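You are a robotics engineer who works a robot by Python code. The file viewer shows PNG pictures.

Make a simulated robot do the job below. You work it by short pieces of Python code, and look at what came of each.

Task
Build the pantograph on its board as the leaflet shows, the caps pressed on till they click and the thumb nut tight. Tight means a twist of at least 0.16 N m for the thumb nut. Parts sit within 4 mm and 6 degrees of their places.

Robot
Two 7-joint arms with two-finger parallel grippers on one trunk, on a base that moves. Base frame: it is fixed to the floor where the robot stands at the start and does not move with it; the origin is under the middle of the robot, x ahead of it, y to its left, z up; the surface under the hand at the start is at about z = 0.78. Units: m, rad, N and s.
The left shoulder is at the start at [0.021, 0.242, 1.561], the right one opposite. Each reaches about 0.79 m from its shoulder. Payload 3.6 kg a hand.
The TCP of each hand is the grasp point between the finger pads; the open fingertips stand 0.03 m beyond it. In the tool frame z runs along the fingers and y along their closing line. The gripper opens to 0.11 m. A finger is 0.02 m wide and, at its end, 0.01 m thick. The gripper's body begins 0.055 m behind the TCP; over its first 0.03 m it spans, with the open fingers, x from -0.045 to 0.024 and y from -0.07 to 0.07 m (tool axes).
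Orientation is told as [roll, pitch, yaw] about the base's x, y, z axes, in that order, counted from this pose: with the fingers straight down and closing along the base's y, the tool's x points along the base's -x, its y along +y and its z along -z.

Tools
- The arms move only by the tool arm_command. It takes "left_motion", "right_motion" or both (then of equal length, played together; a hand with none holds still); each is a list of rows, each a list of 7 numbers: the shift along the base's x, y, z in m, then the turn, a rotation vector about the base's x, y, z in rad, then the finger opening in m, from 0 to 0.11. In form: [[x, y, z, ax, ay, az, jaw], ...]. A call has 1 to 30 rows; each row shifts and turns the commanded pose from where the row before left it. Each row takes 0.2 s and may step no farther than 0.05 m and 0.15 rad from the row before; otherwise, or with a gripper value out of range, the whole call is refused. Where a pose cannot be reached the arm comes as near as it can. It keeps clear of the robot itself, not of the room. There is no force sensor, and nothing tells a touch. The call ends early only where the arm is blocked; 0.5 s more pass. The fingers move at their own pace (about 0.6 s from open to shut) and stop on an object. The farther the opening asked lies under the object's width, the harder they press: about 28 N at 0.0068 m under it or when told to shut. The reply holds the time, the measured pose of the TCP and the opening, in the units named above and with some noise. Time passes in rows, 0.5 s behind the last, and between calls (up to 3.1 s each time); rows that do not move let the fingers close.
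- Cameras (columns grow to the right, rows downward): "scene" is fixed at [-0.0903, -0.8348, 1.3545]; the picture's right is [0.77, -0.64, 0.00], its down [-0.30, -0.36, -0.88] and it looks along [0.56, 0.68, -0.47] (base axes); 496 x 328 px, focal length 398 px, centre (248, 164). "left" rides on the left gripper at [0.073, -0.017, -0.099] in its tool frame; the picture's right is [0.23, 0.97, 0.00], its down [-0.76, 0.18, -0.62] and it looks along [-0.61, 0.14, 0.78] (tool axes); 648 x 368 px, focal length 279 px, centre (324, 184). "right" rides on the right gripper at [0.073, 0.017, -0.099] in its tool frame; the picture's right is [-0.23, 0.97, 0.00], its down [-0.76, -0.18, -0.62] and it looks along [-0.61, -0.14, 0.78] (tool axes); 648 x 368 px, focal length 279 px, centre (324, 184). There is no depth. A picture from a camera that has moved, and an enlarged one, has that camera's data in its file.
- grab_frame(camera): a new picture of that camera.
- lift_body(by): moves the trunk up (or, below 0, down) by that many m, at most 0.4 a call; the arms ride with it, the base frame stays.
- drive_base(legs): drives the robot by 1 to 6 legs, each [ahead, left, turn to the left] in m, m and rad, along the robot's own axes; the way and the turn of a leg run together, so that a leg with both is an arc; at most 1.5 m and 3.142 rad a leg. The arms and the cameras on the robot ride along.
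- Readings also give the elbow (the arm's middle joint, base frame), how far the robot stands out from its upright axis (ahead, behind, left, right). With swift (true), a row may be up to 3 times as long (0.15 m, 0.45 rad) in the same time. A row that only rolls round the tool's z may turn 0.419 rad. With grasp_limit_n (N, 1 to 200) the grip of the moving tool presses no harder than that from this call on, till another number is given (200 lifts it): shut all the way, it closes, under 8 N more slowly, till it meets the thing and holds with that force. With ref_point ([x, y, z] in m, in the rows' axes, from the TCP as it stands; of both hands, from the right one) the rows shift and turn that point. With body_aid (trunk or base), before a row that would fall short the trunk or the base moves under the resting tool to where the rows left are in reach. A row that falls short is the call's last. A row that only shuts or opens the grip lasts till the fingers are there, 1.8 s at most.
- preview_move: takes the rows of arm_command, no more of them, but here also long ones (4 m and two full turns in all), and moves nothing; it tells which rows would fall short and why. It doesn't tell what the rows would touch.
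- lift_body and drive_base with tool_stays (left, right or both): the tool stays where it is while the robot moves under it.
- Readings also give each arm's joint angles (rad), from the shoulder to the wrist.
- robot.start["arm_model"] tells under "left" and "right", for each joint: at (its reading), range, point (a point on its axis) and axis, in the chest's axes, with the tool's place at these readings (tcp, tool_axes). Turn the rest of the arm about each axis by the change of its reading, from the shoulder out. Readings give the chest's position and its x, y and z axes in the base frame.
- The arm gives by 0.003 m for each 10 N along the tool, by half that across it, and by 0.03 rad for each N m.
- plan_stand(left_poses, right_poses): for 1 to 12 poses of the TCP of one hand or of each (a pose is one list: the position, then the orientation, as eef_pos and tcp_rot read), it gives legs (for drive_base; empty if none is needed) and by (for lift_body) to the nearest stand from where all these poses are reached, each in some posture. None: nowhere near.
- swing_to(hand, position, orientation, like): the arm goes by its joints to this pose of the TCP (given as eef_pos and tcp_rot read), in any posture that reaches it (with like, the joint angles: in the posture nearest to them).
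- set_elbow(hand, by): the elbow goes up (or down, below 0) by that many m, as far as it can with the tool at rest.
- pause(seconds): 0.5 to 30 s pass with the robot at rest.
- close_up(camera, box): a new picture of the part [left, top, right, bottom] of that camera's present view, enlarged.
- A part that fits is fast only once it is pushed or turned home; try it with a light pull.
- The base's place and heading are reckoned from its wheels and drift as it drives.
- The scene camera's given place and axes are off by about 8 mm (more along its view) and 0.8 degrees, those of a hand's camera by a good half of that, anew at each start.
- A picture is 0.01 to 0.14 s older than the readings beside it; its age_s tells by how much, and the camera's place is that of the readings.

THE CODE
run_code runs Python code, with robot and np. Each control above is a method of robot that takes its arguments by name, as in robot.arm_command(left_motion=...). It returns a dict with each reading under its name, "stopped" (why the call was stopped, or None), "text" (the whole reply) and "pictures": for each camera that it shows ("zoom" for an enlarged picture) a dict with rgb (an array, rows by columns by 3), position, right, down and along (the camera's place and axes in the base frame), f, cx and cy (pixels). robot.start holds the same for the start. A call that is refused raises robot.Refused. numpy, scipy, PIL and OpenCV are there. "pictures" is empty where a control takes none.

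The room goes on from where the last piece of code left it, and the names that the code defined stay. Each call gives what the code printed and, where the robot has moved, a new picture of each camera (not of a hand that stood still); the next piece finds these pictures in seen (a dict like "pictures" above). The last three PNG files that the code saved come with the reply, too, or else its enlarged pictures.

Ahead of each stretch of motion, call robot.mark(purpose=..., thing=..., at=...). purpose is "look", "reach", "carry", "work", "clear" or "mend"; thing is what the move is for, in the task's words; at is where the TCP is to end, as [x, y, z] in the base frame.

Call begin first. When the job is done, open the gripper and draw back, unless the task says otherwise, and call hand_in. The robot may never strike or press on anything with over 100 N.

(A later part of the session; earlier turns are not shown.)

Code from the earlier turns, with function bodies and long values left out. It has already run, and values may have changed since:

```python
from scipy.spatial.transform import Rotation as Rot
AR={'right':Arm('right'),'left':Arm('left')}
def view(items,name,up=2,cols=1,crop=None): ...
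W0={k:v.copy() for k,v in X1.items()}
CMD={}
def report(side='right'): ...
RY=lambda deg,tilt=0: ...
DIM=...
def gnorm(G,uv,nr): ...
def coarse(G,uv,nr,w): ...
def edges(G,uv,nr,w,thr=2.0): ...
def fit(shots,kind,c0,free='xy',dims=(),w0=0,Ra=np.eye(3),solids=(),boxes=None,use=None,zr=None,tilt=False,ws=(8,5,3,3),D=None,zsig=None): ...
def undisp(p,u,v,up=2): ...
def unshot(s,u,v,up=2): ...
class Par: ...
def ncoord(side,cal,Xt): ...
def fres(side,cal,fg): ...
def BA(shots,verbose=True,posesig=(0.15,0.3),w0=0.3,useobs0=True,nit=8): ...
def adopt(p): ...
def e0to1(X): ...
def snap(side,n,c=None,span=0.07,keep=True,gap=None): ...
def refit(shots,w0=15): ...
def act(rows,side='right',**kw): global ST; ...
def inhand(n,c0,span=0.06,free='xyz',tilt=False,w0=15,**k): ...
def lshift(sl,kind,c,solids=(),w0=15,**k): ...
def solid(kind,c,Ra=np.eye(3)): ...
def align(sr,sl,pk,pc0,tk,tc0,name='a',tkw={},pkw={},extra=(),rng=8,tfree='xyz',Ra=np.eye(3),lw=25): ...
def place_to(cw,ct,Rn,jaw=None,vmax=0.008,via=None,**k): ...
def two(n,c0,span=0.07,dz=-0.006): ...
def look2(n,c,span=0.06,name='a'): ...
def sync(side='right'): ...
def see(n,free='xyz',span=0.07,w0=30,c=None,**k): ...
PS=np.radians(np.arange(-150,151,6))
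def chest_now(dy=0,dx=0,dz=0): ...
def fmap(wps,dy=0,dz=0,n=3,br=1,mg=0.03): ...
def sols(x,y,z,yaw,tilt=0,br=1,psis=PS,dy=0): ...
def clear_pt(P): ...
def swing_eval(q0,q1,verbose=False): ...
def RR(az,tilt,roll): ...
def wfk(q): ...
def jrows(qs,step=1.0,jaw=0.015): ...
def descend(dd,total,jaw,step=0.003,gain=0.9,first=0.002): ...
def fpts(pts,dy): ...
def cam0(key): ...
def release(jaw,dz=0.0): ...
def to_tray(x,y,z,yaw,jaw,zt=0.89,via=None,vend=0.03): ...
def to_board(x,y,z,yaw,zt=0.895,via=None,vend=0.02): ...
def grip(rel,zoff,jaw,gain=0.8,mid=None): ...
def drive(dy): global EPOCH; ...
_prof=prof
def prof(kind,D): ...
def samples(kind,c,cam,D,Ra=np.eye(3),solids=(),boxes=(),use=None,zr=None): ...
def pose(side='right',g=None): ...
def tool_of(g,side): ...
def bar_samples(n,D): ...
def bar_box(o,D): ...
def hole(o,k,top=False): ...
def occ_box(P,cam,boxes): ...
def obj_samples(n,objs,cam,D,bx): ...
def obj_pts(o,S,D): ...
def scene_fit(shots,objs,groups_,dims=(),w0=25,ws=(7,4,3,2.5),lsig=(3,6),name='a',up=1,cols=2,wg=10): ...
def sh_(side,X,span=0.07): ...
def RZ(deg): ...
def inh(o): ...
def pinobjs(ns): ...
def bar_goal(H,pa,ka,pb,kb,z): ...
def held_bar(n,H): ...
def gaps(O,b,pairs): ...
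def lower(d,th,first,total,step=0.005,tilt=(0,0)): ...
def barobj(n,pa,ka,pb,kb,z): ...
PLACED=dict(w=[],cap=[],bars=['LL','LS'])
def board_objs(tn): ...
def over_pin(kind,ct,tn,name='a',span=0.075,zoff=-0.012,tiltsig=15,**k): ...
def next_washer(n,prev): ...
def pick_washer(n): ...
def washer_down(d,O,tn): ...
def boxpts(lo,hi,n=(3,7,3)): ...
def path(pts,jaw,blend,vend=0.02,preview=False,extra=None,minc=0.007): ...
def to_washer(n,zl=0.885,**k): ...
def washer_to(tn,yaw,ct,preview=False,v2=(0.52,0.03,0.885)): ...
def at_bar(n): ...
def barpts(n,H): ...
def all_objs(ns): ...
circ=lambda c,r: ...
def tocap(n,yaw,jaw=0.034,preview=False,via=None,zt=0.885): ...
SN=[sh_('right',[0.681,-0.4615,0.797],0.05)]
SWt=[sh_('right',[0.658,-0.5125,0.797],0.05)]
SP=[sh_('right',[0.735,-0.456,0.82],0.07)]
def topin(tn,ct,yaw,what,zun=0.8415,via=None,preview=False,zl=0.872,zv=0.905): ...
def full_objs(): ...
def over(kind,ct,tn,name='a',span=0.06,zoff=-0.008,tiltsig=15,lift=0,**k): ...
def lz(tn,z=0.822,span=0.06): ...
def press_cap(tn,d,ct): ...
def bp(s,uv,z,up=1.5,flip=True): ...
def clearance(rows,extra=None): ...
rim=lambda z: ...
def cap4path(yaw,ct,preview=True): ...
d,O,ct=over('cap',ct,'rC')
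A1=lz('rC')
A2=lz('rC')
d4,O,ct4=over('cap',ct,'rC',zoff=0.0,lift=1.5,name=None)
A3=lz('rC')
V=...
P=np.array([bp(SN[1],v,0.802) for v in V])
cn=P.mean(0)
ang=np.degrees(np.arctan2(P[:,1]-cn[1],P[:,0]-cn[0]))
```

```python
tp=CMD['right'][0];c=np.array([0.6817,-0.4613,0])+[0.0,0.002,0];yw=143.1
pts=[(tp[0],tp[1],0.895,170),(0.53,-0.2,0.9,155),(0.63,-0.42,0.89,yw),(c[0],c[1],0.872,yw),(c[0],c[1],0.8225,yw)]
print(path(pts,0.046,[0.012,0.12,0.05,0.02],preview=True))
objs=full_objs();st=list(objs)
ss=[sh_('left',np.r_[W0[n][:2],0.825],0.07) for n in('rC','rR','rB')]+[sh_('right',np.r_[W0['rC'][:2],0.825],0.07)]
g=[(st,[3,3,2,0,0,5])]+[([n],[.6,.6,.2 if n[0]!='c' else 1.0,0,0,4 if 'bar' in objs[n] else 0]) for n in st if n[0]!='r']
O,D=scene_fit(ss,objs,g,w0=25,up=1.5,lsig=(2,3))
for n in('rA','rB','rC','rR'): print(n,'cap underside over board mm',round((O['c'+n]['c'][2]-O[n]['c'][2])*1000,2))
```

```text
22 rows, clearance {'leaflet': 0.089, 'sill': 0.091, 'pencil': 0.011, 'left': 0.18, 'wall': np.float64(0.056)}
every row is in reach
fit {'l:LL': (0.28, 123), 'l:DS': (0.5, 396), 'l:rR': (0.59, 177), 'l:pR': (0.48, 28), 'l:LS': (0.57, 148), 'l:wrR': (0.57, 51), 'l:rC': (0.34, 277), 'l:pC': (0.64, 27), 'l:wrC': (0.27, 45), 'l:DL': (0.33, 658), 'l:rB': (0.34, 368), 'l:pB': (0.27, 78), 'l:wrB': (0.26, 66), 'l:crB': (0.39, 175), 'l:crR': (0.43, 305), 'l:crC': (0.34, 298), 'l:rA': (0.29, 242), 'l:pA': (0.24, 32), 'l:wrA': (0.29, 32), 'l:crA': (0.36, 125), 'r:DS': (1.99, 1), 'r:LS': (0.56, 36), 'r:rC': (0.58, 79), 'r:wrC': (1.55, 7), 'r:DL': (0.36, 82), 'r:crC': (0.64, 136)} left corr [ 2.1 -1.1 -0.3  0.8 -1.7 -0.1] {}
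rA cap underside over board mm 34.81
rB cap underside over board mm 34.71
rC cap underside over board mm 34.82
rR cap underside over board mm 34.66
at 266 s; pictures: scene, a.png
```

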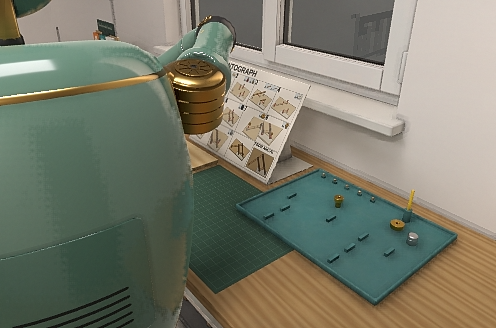

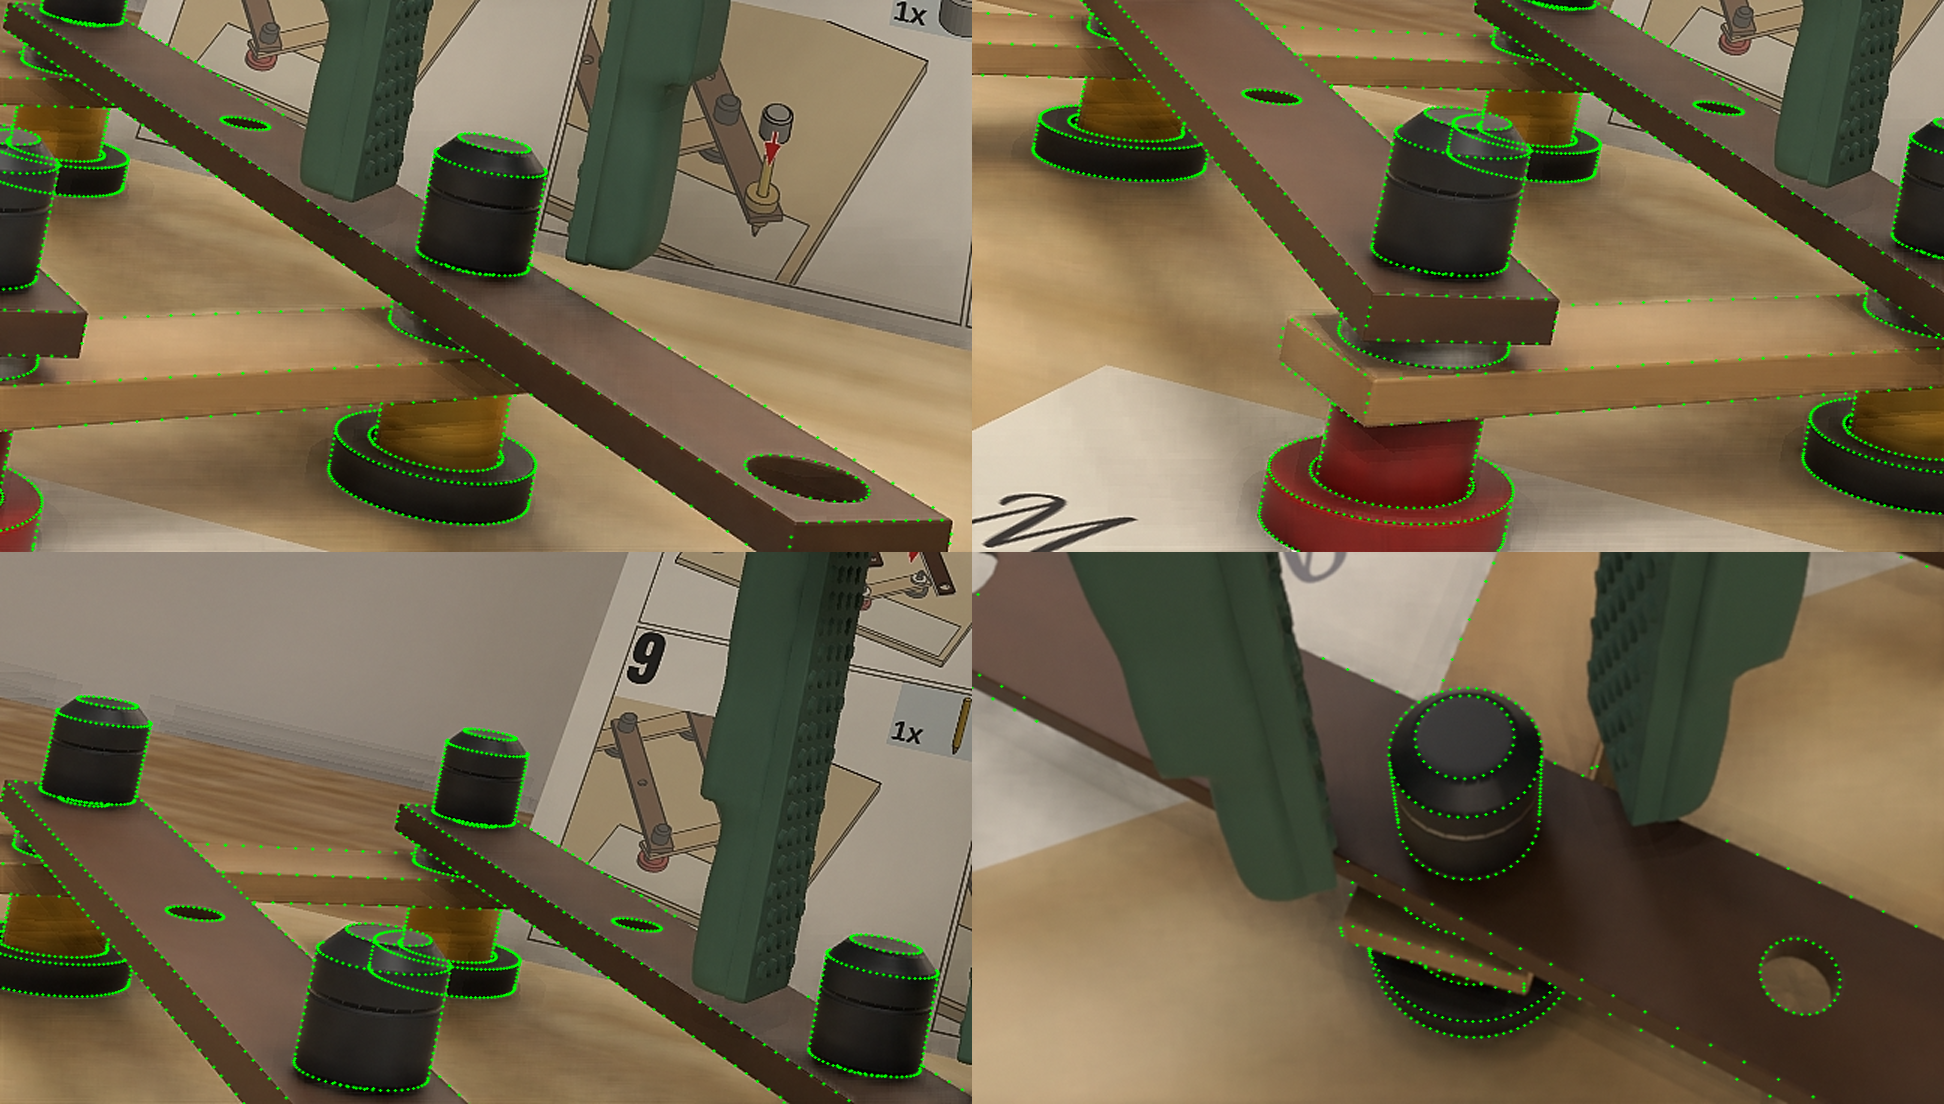

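```python
ZCAP=0.0347
robot.mark(purpose='reach',thing='thumb nut',at=[float(c[0]),float(c[1]),0.8225])
path(pts,0.046,[0.012,0.12,0.05,0.02],minc=0.008)
f=see('nut',span=0.07);view(f['items'],'a',up=2)
```

```text
22 rows, clearance {'leaflet': 0.089, 'sill': 0.091, 'pencil': 0.011, 'left': 0.18, 'wall': np.float64(0.056)}
t 271.2 rows 22 gap 0.0456 q [-0.534, 0.504, 1.531, 1.473, 1.639, -2.347, -1.504] el [0.3994, -0.4763, 0.9568] chest [0.0143, -0.2525, 1.1529]
right at [ 0.6812 -0.4625  0.8213] rpy [  0.14  -0.08 143.05] err mm [-0.5  -3.2  -1.24] err mrad [-1.1  2.7 -0.9]
nut [ 0.6813 -0.4596  0.7918] map err [0.97 2.1  0.3 ] rel to tcp [  0.11   2.88 -29.46] med 0.66 191
at 271 s; pictures: scene, right, a.png
```

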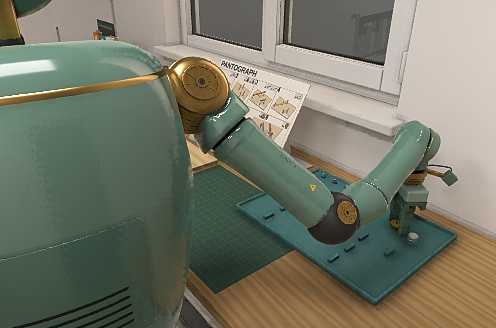

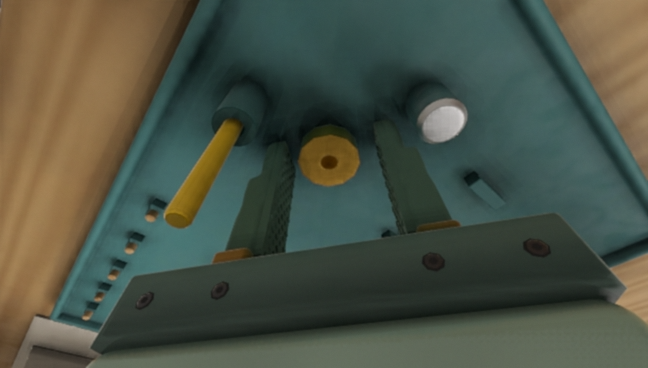

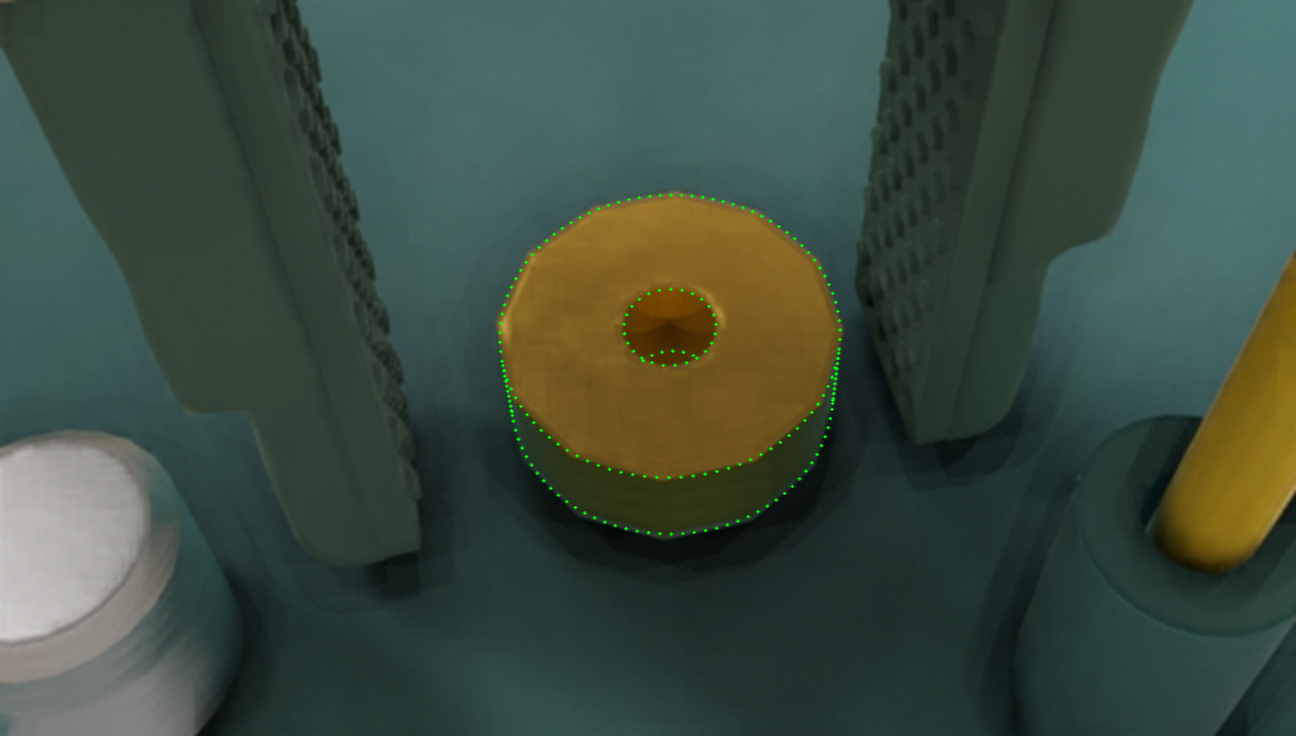

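```python
SP.append(sh_('right',[0.735,-0.454,0.81],0.05));SP.append(sh_('right',[0.731,-0.456,0.86],0.04));SWt.append(sh_('right',[0.659,-0.510,0.797],0.05))
view([(SP[-2],[]),(SP[-1],[]),(SWt[-1],[])],'b',up=1.5,cols=2)
grip(f['rel'],0.030,0.02,gain=0.8)
h=inhand('nut',f['c'],span=0.07);ct=h['ct'];view(h['items'],'a',up=2)
```

```text
t 271.9 gap 0.031 q [-0.536, 0.506, 1.525, 1.48, 1.646, -2.349, -1.492] el [0.3944, -0.4769, 0.9559]
right at [ 0.6821 -0.4581  0.8224] rpy [  0.18  -0.01 143.12] err mm [ 0.32 -1.16 -0.55] err mrad [-2.4  2.   0.3]
nut in hand mm [-0.32 -0.14 29.24] world [ 0.6819 -0.4579  0.7931] axis mrad [0. 0.] med 0.7 156
at 272 s; pictures: scene, right, b.png, a.png
```

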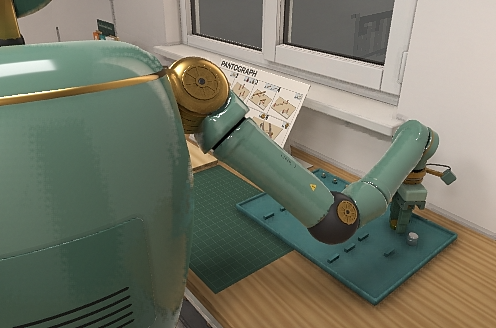

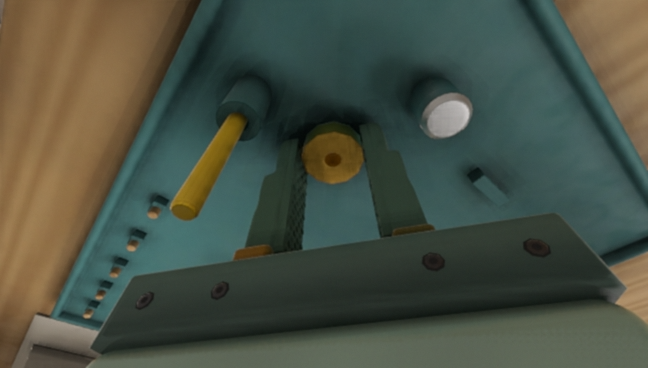

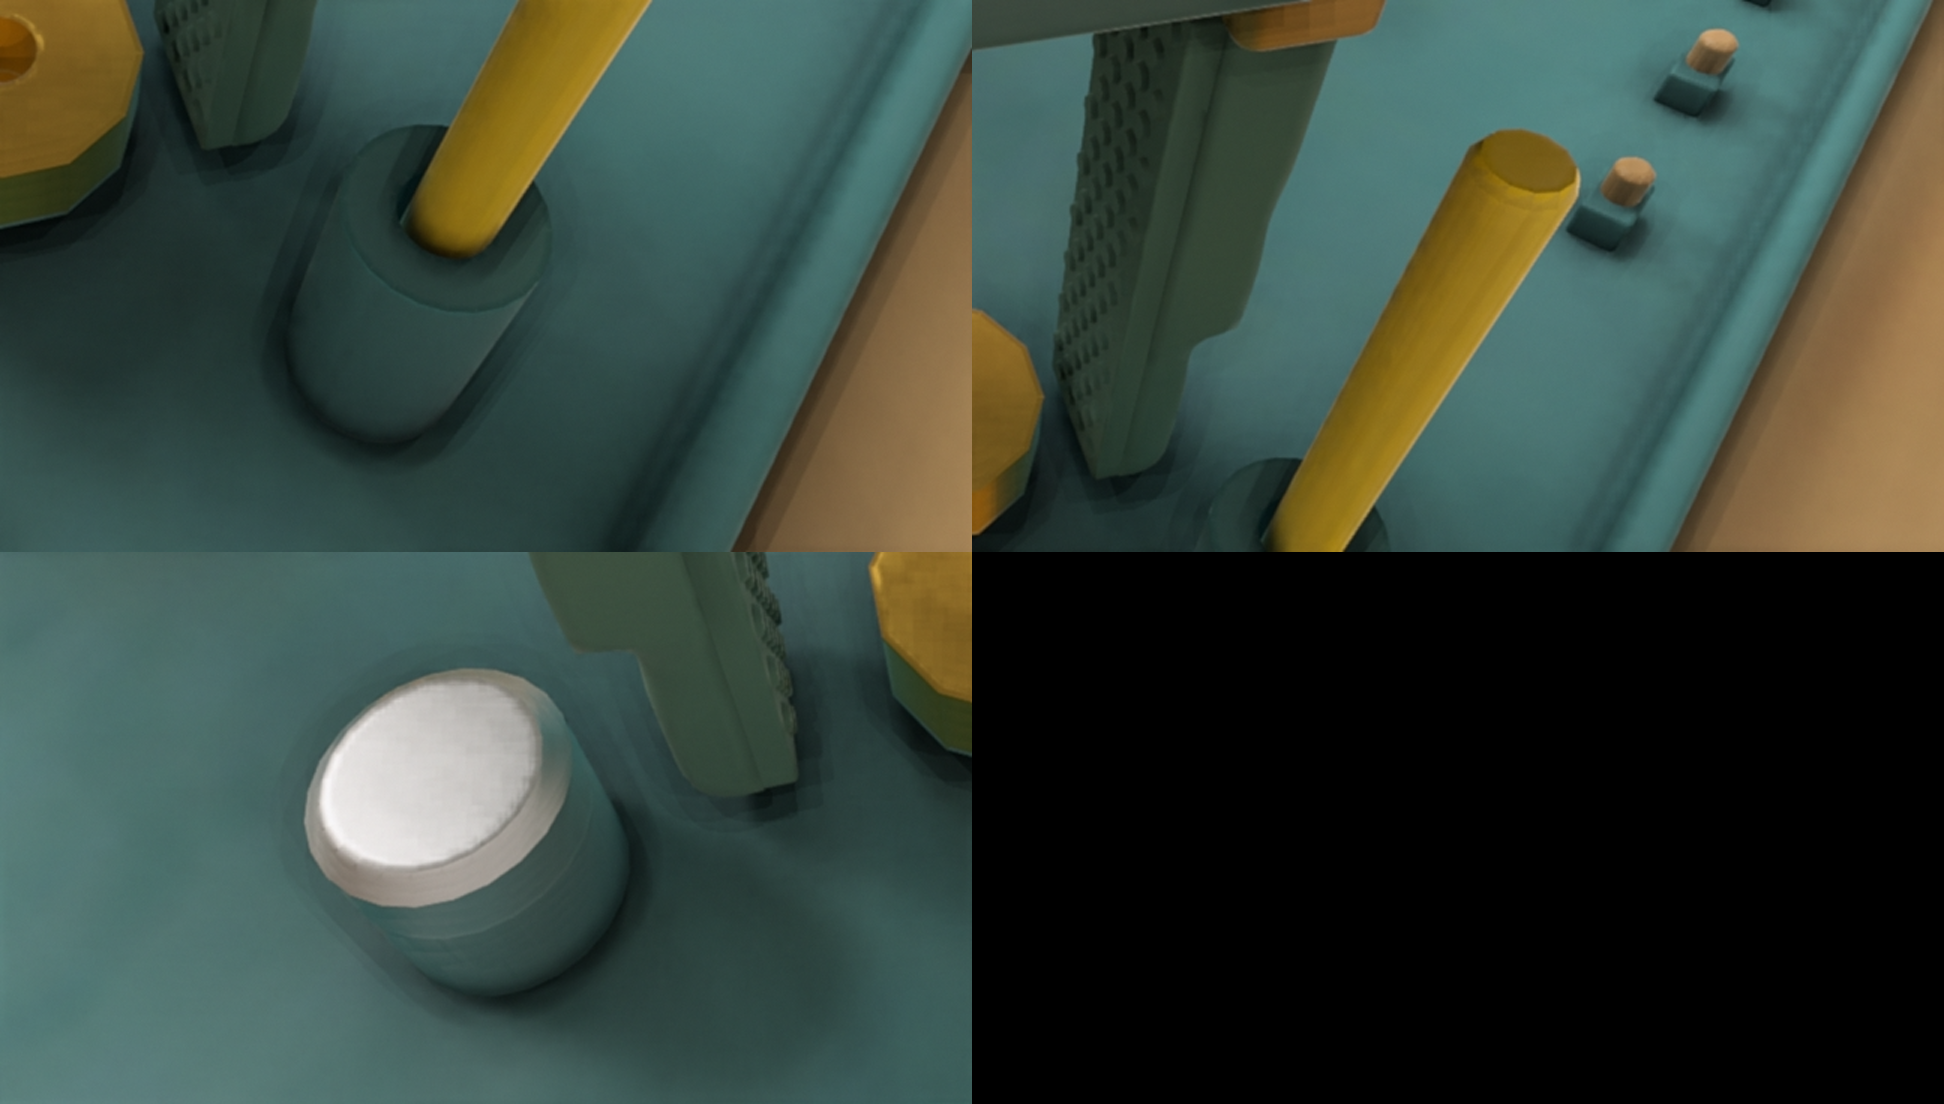

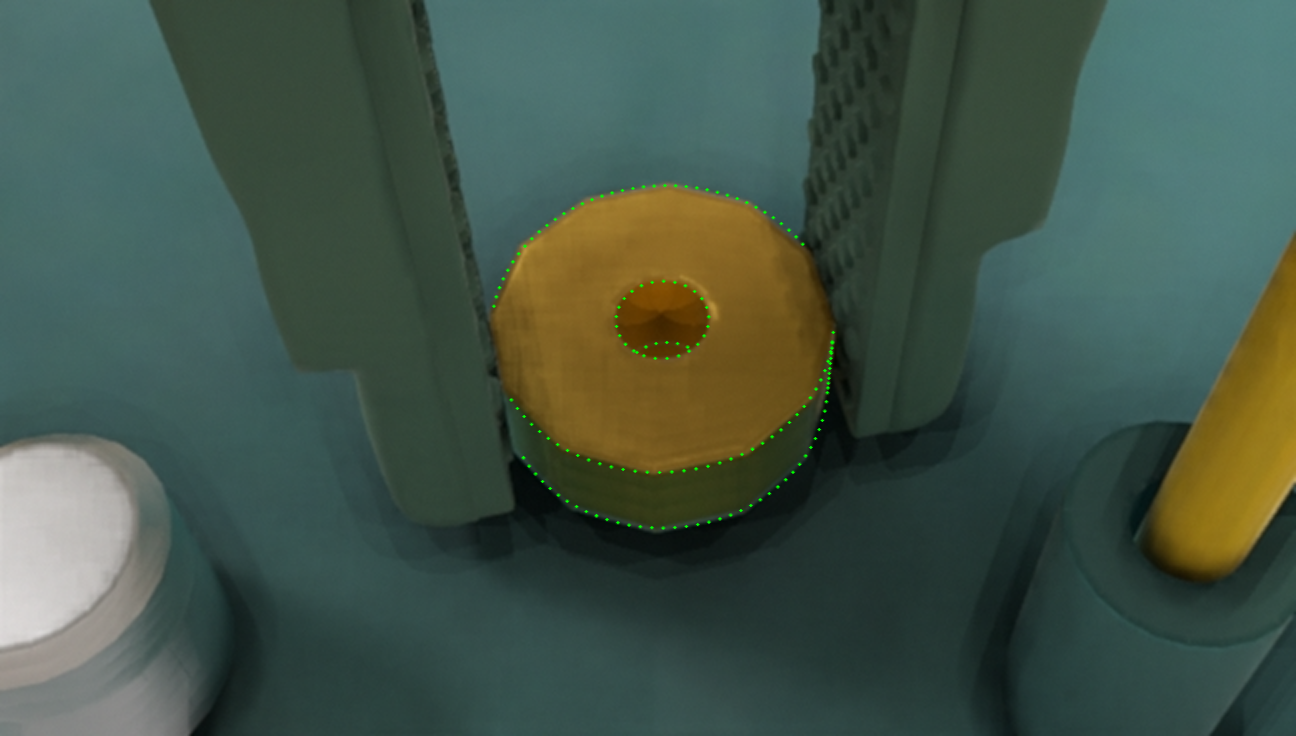

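```python
tp=CMD['right'][0]
pts=[(tp[0],tp[1],0.872,143.1),(0.62,-0.41,0.895,146),(0.53,-0.2,0.905,175),(0.42,0.06,0.915,225)]
print(path(pts,0.02,[0.02,0.05,0.1],vend=0.045,preview=True))
fpts([('piv',0.335,0.475,0.875,yy) for yy in(-30,0,90,180,240,270,285,300)],0.03)
```

```text
17 rows, clearance {'leaflet': 0.081, 'sill': 0.09, 'pencil': 0.014, 'left': 0.185, 'wall': np.float64(0.056)}
every row is in reach
                              |    |    |    |    |    |     (-150..24)
piv 0.875 yaw -30                                            
piv 0.875 yaw 0                                              
piv 0.875 yaw 90                                             
piv 0.875 yaw 180                                            
piv 0.875 yaw 240                                            
piv 0.875 yaw 270                                            
piv 0.875 yaw 285                                            
piv 0.875 yaw 300                                            
at 272 s; pictures: scene
```

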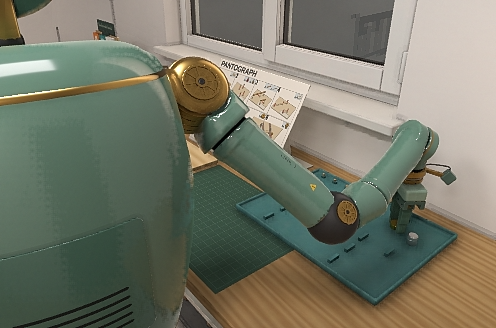

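```python
fpts([('piv',0.335,0.475,0.875,yy) for yy in(-45,-30,0,90,180,240,270,285,300)],0.22)
c_,Rc=chest_now(0.22);Rc=Rot.from_matrix(Rc).as_matrix()
for p,q,e,m_ in AR['right'].all(Rc.T@(np.array([0.335,0.475,0.87])-c_),Rc.T@RY(135),PS):
    if q[5]<0 and m_>0.03 and q[4]>0: print(round(np.degrees(p)),np.round(q,2),(c_+Rc@e).round(3),round(m_,2))
print([j['range'] for j in robot.start['arm_model']['right']['joints']] if 'joints' in robot.start['arm_model']['right'] else robot.start['arm_model']['right'])
```

```text
|    |    |    |    |    |     (-150..24)
piv 0.875 yaw -45                        ##############      [-3.  -2.8]
piv 0.875 yaw -30               ######                  ###  [2.7 2.9]
piv 0.875 yaw 0                 ###########################  [2.2 2.7]
piv 0.875 yaw 90                ###########################  [0.6 1.1]
piv 0.875 yaw 180               ###########################  [-1.  -0.5]
piv 0.875 yaw 240               ###########################  [-2.  -1.5]
piv 0.875 yaw 270               ###########################  [-2.5 -2.1]
piv 0.875 yaw 285               ###########################  [-2.8 -2.3]
piv 0.875 yaw 300                 ########################   [-2.9 -2.6]
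-138 [ 1.98  0.31 -2.46  1.08  2.57 -1.19 -0.17] [0.385 0.224 1.196] 0.1
-132 [ 1.94  0.34 -2.36  1.08  2.48 -1.25 -0.12] [0.394 0.222 1.187] 0.21
-126 [ 1.9   0.38 -2.25  1.08  2.4  -1.31 -0.06] [0.402 0.219 1.176] 0.31
-120 [ 1.86  0.41 -2.15  1.08  2.32 -1.37 -0.02] [0.409 0.216 1.165] 0.42
-114 [ 1.81  0.43 -2.04  1.08  2.25 -1.44  0.03] [0.415 0.213 1.153] 0.53
-108 [ 1.76  0.45 -1.92  1.08  2.18 -1.51  0.06] [0.419 0.21  1.141] 0.64
-102 [ 1.7   0.47 -1.81  1.08  2.12 -1.58  0.1 ] [0.422 0.207 1.128] 0.74
-96 [ 1.64  0.48 -1.69  1.08  2.06 -1.65  0.13] [0.424 0.205 1.115] 0.8
-90 [ 1.59  0.48 -1.57  1.08  2.01 -1.72  0.16] [0.424 0.203 1.102] 0.86
-84 [ 1.53  0.48 -1.45  1.08  1.95 -1.8   0.19] [0.423 0.201 1.089] 0.88
-78 [ 1.47  0.47 -1.34  1.08  1.9  -1.87  0.21] [0.421 0.199 1.076] 0.87
-72 [ 1.42  0.45 -1.22  1.08  1.85 -1.95  0.23] [0.417 0.197 1.063] 0.86
-66 [ 1.36  0.43 -1.11  1.08  1.8  -2.02  0.25] [0.412 0.196 1.05 ] 0.84
-60 [ 1.31  0.41 -0.99  1.08  1.75 -2.1   0.26] [0.405 0.195 1.039] 0.77
-54 [ 1.27  0.38 -0.89  1.08  1.7  -2.17  0.27] [0.398 0.194 1.028] 0.69
-48 [ 1.23  0.34 -0.78  1.08  1.64 -2.24  0.28] [0.389 0.194 1.017] 0.62
-42 [ 1.19  0.3  -0.68  1.08  1.59 -2.31  0.28] [0.379 0.194 1.008] 0.56
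-36 [ 1.16  0.26 -0.58  1.08  1.53 -2.37  0.28] [0.369 0.194 1.   ] 0.49
-30 [ 1.13  0.22 -0.48  1.08  1.47 -2.43  0.28] [0.357 0.194 0.993] 0.44
-24 [ 1.11  0.17 -0.39  1.08  1.4  -2.48  0.26] [0.345 0.195 0.987] 0.38
-18 [ 1.09  0.12 -0.29  1.08  1.33 -2.52  0.24] [0.333 0.196 0.982] 0.34
-12 [ 1.08  0.07 -0.2   1.08  1.24 -2.55  0.21] [0.32  0.198 0.979] 0.31
-6 [ 1.07  0.02 -0.11  1.08  1.15 -2.57  0.17] [0.307 0.199 0.977] 0.29
0 [ 1.07 -0.03 -0.02  1.08  1.04 -2.58  0.11] [0.293 0.201 0.976] 0.28
6 [ 1.07 -0.08  0.07  1.08  0.92 -2.57  0.05] [0.28  0.203 0.977] 0.29
12 [ 1.08 -0.13  0.17  1.08  0.8  -2.55 -0.03] [0.267 0.206 0.979] 0.27
18 [ 1.09 -0.18  0.26  1.08  0.66 -2.52 -0.12] [0.254 0.208 0.982] 0.22
24 [ 1.11 -0.23  0.35  1.08  0.52 -2.47 -0.2 ] [0.242 0.211 0.987] 0.17
30 [ 1.13 -0.28  0.45  1.08  0.37 -2.42 -0.29] [0.23  0.213 0.993] 0.12
36 [ 1.15 -0.32  0.55  1.08  0.23 -2.36 -0.38] [0.219 0.216 1.001] 0.08
42 [ 1.18 -0.37  0.65  1.08  0.08 -2.3  -0.47] [0.209 0.219 1.009] 0.03
{'at': [0.12462, -0.10856, 0.33824, 1.75737, 2.13873, 2.32199, 1.92126], 'range': [[-1.15192, 2.96706], [-0.40143, 2.56563], [-2.56563, 2.56563], [0.03491, 2.51327], [-2.86234, 2.86234], [-2.86234, 2.86234], [-3.00197, 3.00197]], 'point': [[0.0196, -0.1736, 0.0003], [0.0196, -0.2416, 0.0003], [0.0312, -0.2315, -0.0921], [0.0856, -0.2174, -0.3051], [0.1773, -0.2479, -0.3086], [0.3538, -0.3153, -0.2571], [0.3539, -0.3152, -0.3121]], 'axis': [[0.0, -1.0, 0.0001], [-0.9922, 0.0, -0.1245], [0.1238, 0.1083, -0.9864], [-0.3165, -0.9378, -0.1427], [0.9012, -0.3442, 0.2633], [0.8143, 0.2976, -0.4983], [0.0021, 0.0004, -1.0]], 'slides': [False, False, False, False, False, False, False], 'tcp': [0.3542, -0.3152, -0.4471], 'tool_axes': [[-1.0, -0.0001, -0.0021], [-0.0001, 1.0, 0.0004], [0.0021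, 0.0004, -1.0]]}
at 272 s; pictures: none, as the robot has not moved
```

```python
robot.mark(purpose='carry',thing='thumb nut',at=[0.335,0.475,0.865])
path(pts,0.02,[0.02,0.05,0.1],vend=0.045,minc=0.01)
drive(0.22);report('left')
tp,Rt=pose();s=sh_('left',tp+Rt@ct,0.06)
objs=full_objs();st=list(objs)
ss=[sh_('right',np.r_[W0['rR'][:2],0.815],0.09),sh_('right',np.r_[W0['rA'][:2],0.815],0.09),sh_('left',np.r_[W0['rA'][:2],0.82],0.08),sh_('left',np.r_[W0['pivtop'][:2],0.82],0.08)]
g=[(st,[6,6,2,0,0,10])]+[([n],[.6,.6,.2,0,0,4 if 'bar' in objs[n] else 0]) for n in st if n[0]!='r']
O,D=scene_fit(ss,objs,g,w0=45,up=1.2,lsig=(2,3))
for n in('rA','rB','rC','rR','piv'): print(n,O[n]['c'],((O[n]['c']-objs[n]['c'])*1000).round(1))
view([(s,[])],'b',up=2)
```

```text
17 rows, clearance {'leaflet': 0.081, 'sill': 0.09, 'pencil': 0.014, 'left': 0.185, 'wall': np.float64(0.056)}
t 275.8 rows 17 gap 0.031 q [-0.742, 2.117, 0.595, 1.99, 2.077, -1.272, -1.422] el [0.5395, -0.1707, 1.2352] chest [0.0159, -0.2523, 1.1513]
right at [0.4207 0.0593 0.9144] rpy [  -0.17    0.06 -134.8 ] err mm [ 0.73 -0.65 -0.64] err mrad [2.8 1.3 3.5]
t 278.9 stopped None
left [0.1273, 0.3762, 0.9324] [0.001, -0.995, 0.003] 0.11 q [0.756, 0.213, -0.634, 1.838, 1.513, -1.499, -0.063] el [-0.2389, 0.2214, 0.9013]
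right [0.416, 0.2785, 0.9155] [-0.002, 0.002, -2.353] 0.031 q [-0.74, 2.117, 0.593, 1.99, 2.077, -1.272, -1.421] el [0.5357, 0.0447, 1.2385]
base [-0.002, -0.1003, 1.385] chest [0.0097, -0.0328, 1.1517]
right at [0.416  0.2784 0.9145] rpy [  -0.15    0.15 -134.84] err mm [ 1.49 -0.6  -0.45] err mrad [3.8 0.1 2.7]
left at [0.1271 0.3764 0.9319] rpy [  0.09 -56.98   0.14] err mm [-4.21 -5.99 -0.1 ] err mrad [ 0.9  0.4 -0.3]
fit {'r:DS': (0.29, 116), 'r:rR': (0.47, 3), 'r:LS': (0.22, 13), 'r:crR': (0.72, 54), 'r:LL': (0.3, 46), 'r:DL': (0.54, 50), 'l:rA': (0.33, 174), 'l:pA': (0.52, 21), 'l:LL': (0.11, 314), 'l:wrA': (0.24, 28), 'l:DS': (0.26, 152), 'l:DL': (0.27, 73), 'l:pB': (0.22, 8), 'l:wrB': (0.43, 43), 'l:crB': (0.5, 125), 'l:crA': (0.63, 125), 'l:piv': (0.35, 145), 'l:wpivtop': (0.56, 122)} left corr [ 2.1 -1.2  0.2 -0.6 -1.6 -0.9] {}
rA [0.4665 0.3598 0.7938] [-2.5  0.4  0.3]
rB [0.5335 0.302  0.7938] [-2.4  0.5  0.3]
rC [0.395  0.191  0.7938] [-2.3  0.3  0.3]
rR [0.3281 0.2486 0.7938] [-2.3  0.2  0.3]
piv [0.3322 0.4748 0.7937] [-2.9  0.   0.2]
at 279 s; pictures: scene, right, left, a.png, b.png
```

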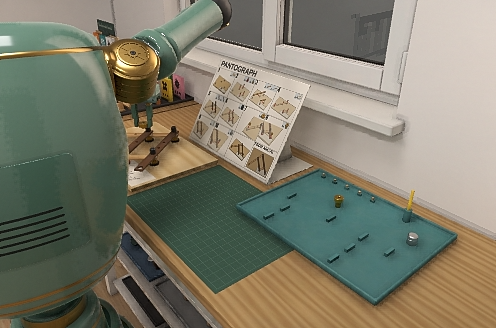

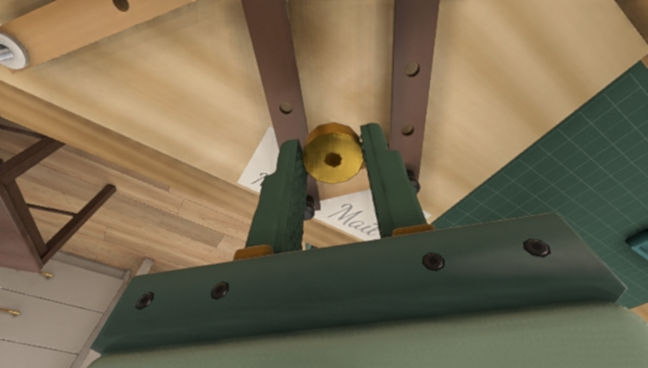

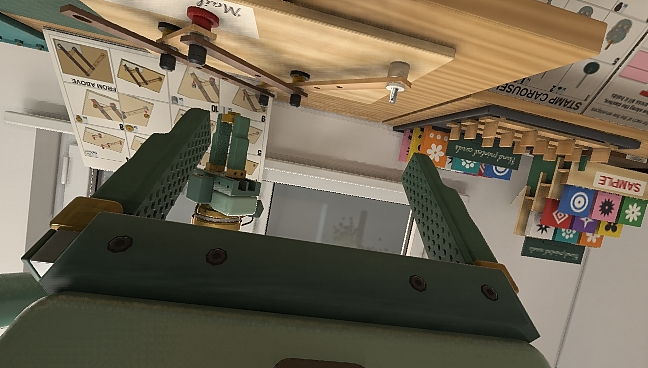

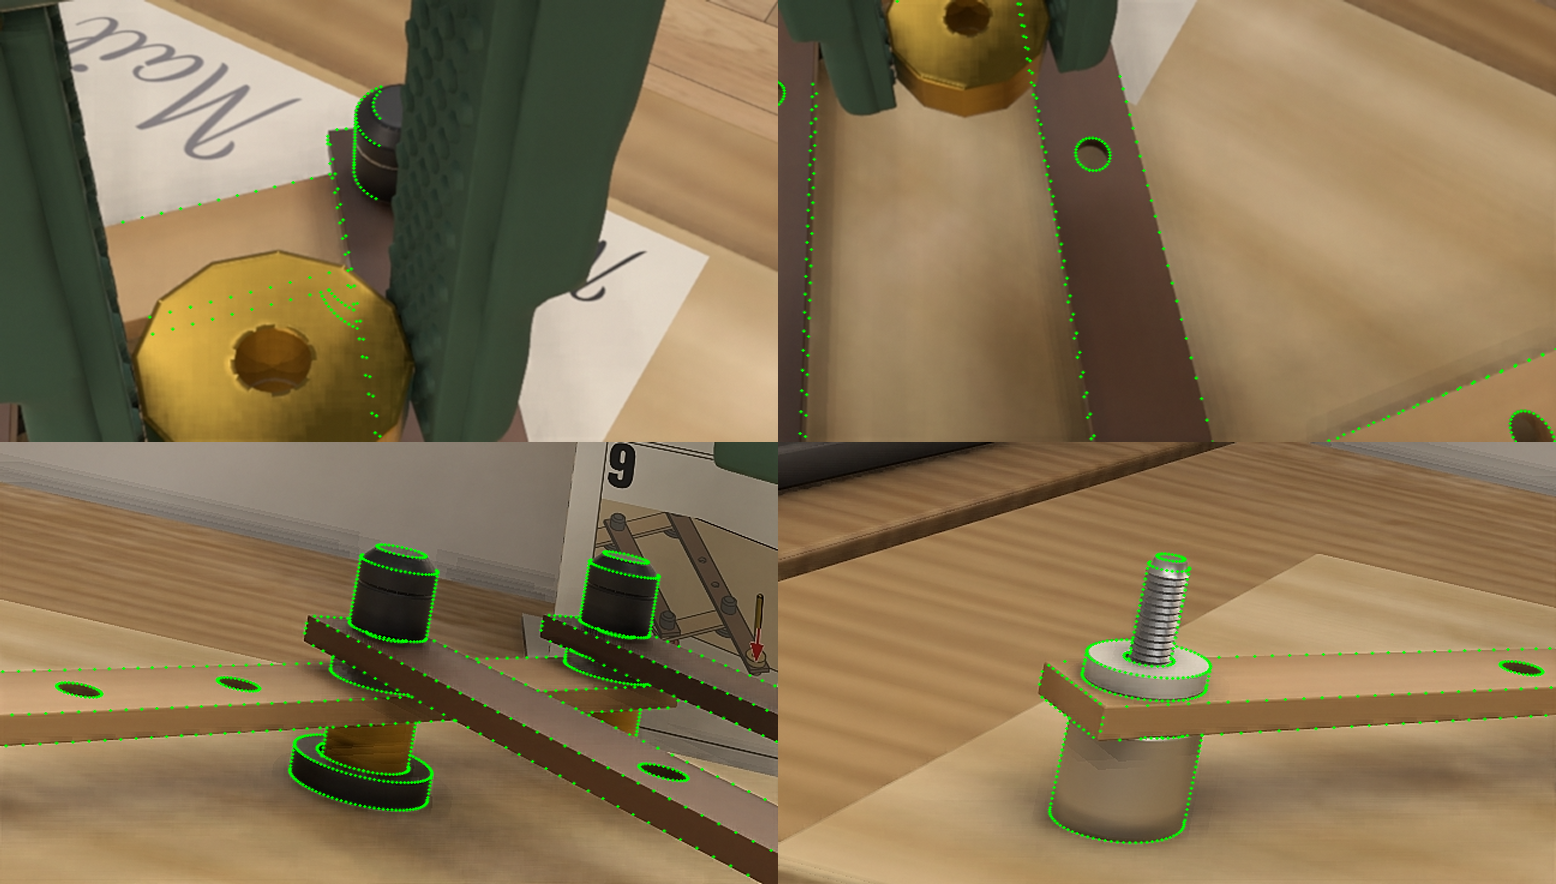

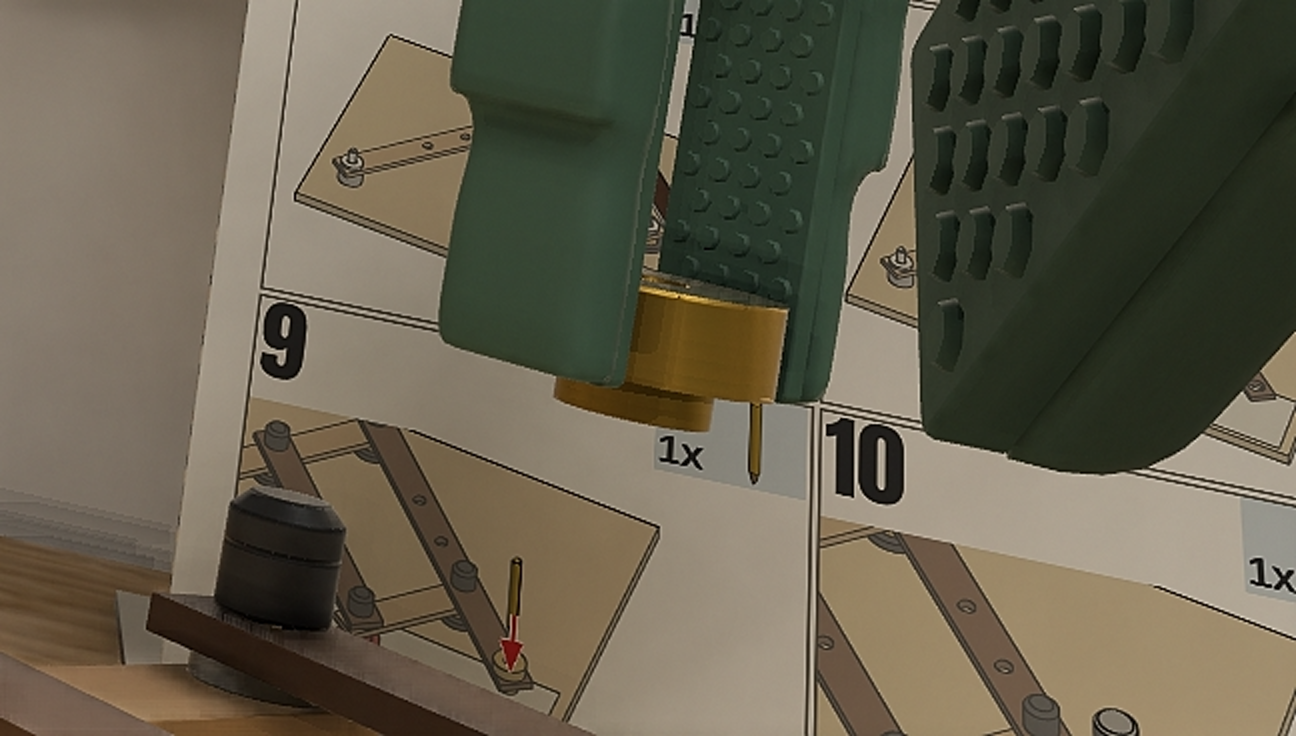

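```python
_prof1=_prof
def _prof(kind,D):
    if kind=='nut2': return np.array([(D['nut_ri'],0),(D['col_r'],0),(D['col_r'],D['col_h']),(D['nut_r'],D['col_h']),(D['nut_r'],D['col_h']+D['nut_h']),(D['nut_ri'],D['col_h']+D['nut_h'])],float)/1000
    return _prof1(kind,D)
DIM['col_r']=9.0;DIM['col_h']=5.0
for n in W0:
    if n in('rA','rB','rC','rR','pivtop'): W0[n]=W0[n]+[-0.0025,0.0003,0]
tp,Rt=pose();ct=h['ct']+[0,0,0.005]
objs={'part':dict(kind='nut2',c=tp+Rt@ct,Ra=np.eye(3),held=True)}
ss=[sh_('right',objs['part']['c']+[0,0,0.008],0.06),sh_('left',objs['part']['c']+[0,0,0.008],0.05)]
O,D=scene_fit(ss,objs,[(['part'],[1.5,1.5,1.5,10,10,0])],dims=('col_r','col_h','nut_h','nut_r'),up=1.5,lsig=(3,2))
ct=Rt.T@(O['part']['c']-tp);print(ct,O['part']['Ra'][:2,2])
t=np.r_[W0['pivtop'][:2],0.8437]-RY(285)@ct
pts=[(t[0],t[1],0.905,285),(*t,285)]
print(path(pts,0.02,[0.02],preview=True))
```

```text
fit {'r:part': (0.7, 145), 'l:part': (0.23, 124)} left corr [ 0.5 -1.   0.2  0.1  0.2 -0. ] {'col_r': 8.84, 'col_h': 4.94, 'nut_h': 10.97, 'nut_r': 15.53}
[-0.0005  0.      0.0346] [-0.0025  0.002 ]
12 rows, clearance {'leaflet': 0.163, 'sill': 0.274, 'pencil': 0.731, 'left': 0.098, 'wall': np.float64(0.308)}
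right hand would fall short: row 9, 10, 11 (row 9: joint 1, 2 at its end (1 is at the shoulder); short by 0.026 m and 0.122 rad; another posture of the arm reaches the last pose; with body_aid the robot looks for a place from which the rows are in reach)
at 279 s; pictures: scene, a.png
```

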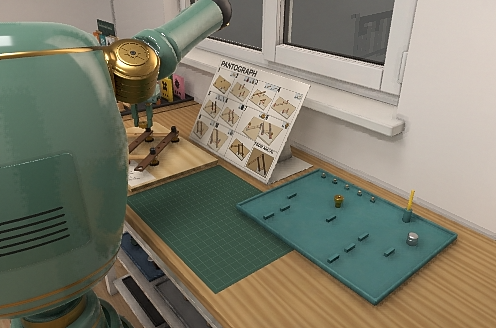

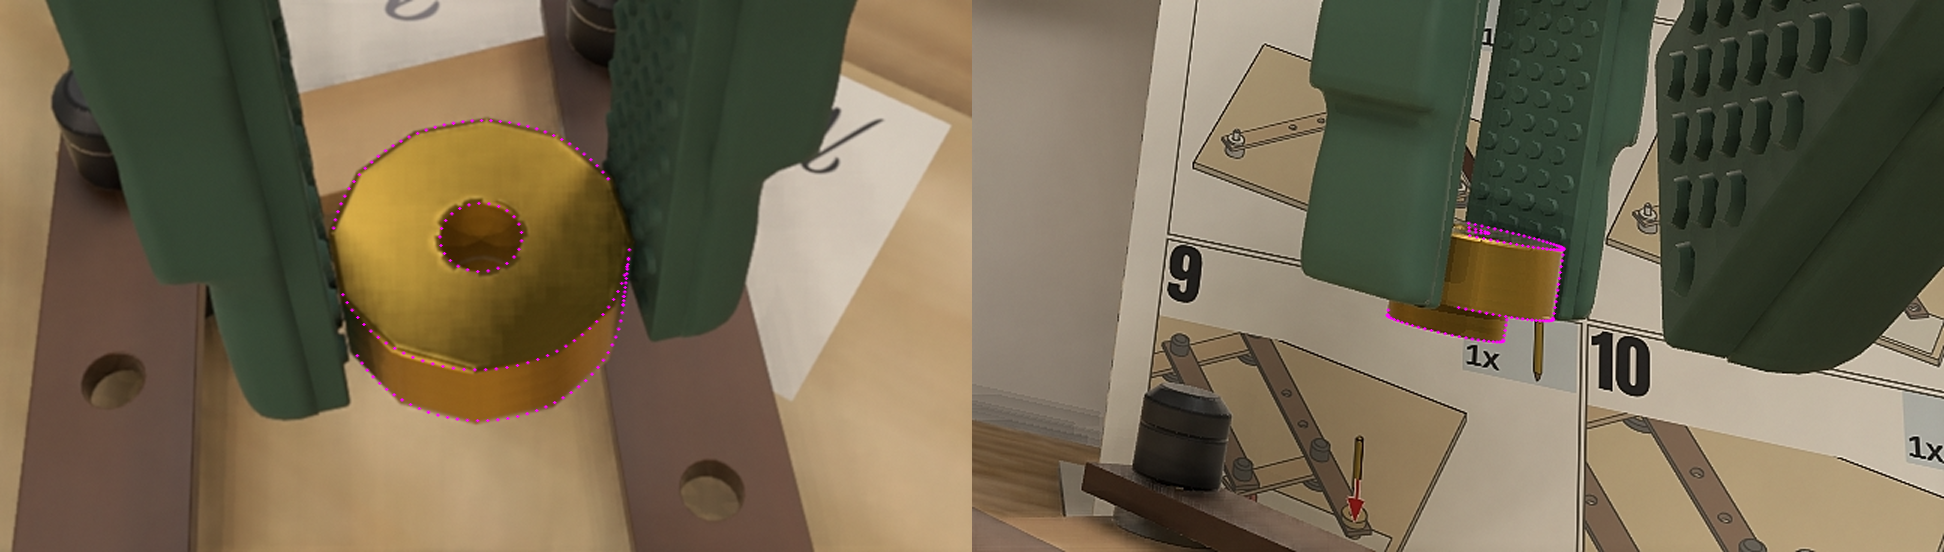

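```python
for k in('col_r','col_h','nut_h'): DIM[k]=float(D[k])
DIM['nut_r']=15.65
for dy in(0,0.04,0.07,0.1,0.13):
    c_,Rc=chest_now(dy);Rc=Rot.from_matrix(Rc).as_matrix();out=[]
    for z in(0.90,0.857):
        best=None
        for p,q,e,m_ in AR['right'].all(Rc.T@(np.array([0.3325,0.475,z])-c_),Rc.T@RY(135),PS):
            if q[5]<0 and q[4]>0 and q[1]>1.57 and q[0]<0 and (best is None or m_>best[0]): best=(round(m_,2),np.round(q,2),(c_+Rc@e).round(3))
        out.append(best)
    print(dy,out)
print(ST['text'])
view([(dict(side='scene',rgb=np.asarray(seen['left']['rgb'])[::-1,::-1].astype(np.uint8).copy()),[])] if 'left' in seen else [(sh_('left',[0.3,0.5,0.8],2.0),[])],'a',up=2.5)
```

```text
0 [None, None]
0.04 [None, None]
0.07 [(np.float64(0.03), array([-1.09,  2.53,  0.92,  1.53,  2.23, -1.31,  0.17]), array([0.455, 0.242, 1.21 ])), None]
0.1 [(np.float64(0.1), array([-1.04,  2.47,  0.88,  1.68,  2.17, -1.28,  0.24]), array([0.47 , 0.255, 1.218])), (np.float64(0.03), array([-1.09,  2.53,  0.77,  1.64,  2.13, -1.11,  0.18]), array([0.458, 0.27 , 1.208]))]
0.13 [(np.float64(0.16), array([-0.99,  2.41,  0.83,  1.82,  2.12, -1.25,  0.3 ]), array([0.483, 0.268, 1.225])), (np.float64(0.09), array([-1.04,  2.48,  0.73,  1.78,  2.05, -1.08,  0.26]), array([0.47 , 0.285, 1.217]))]
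time: 278.9
left_eef_pos: [0.1273, 0.3762, 0.9324]
left_tcp_rot: [0.001, -0.995, 0.003]
left_finger_gap: 0.11
left_joint angles: [0.756, 0.213, -0.634, 1.838, 1.513, -1.499, -0.063]
left_elbow: [-0.2389, 0.2214, 0.9013]
right_eef_pos: [0.416, 0.2785, 0.9155]
right_tcp_rot: [-0.002, 0.002, -2.353]
right_finger_gap: 0.031
right_joint angles: [-0.74, 2.117, 0.593, 1.99, 2.077, -1.272, -1.421]
right_elbow: [0.5357, 0.0447, 1.2385]
trunk travel left (down, up): [-0.265, 0.498]
robot x, y, heading: [-0.002, -0.1003, 1.385]
stands out: [0.56, 0.305, 0.358, 0.578]
chest position: [0.0097, -0.0328, 1.1517]
chest axes: [[0.179, 0.9669, -0.1817], [-0.9833, 0.182, -0.0002], [0.0329, 0.1787, 0.9834]]
at 279 s; pictures: a.png
```

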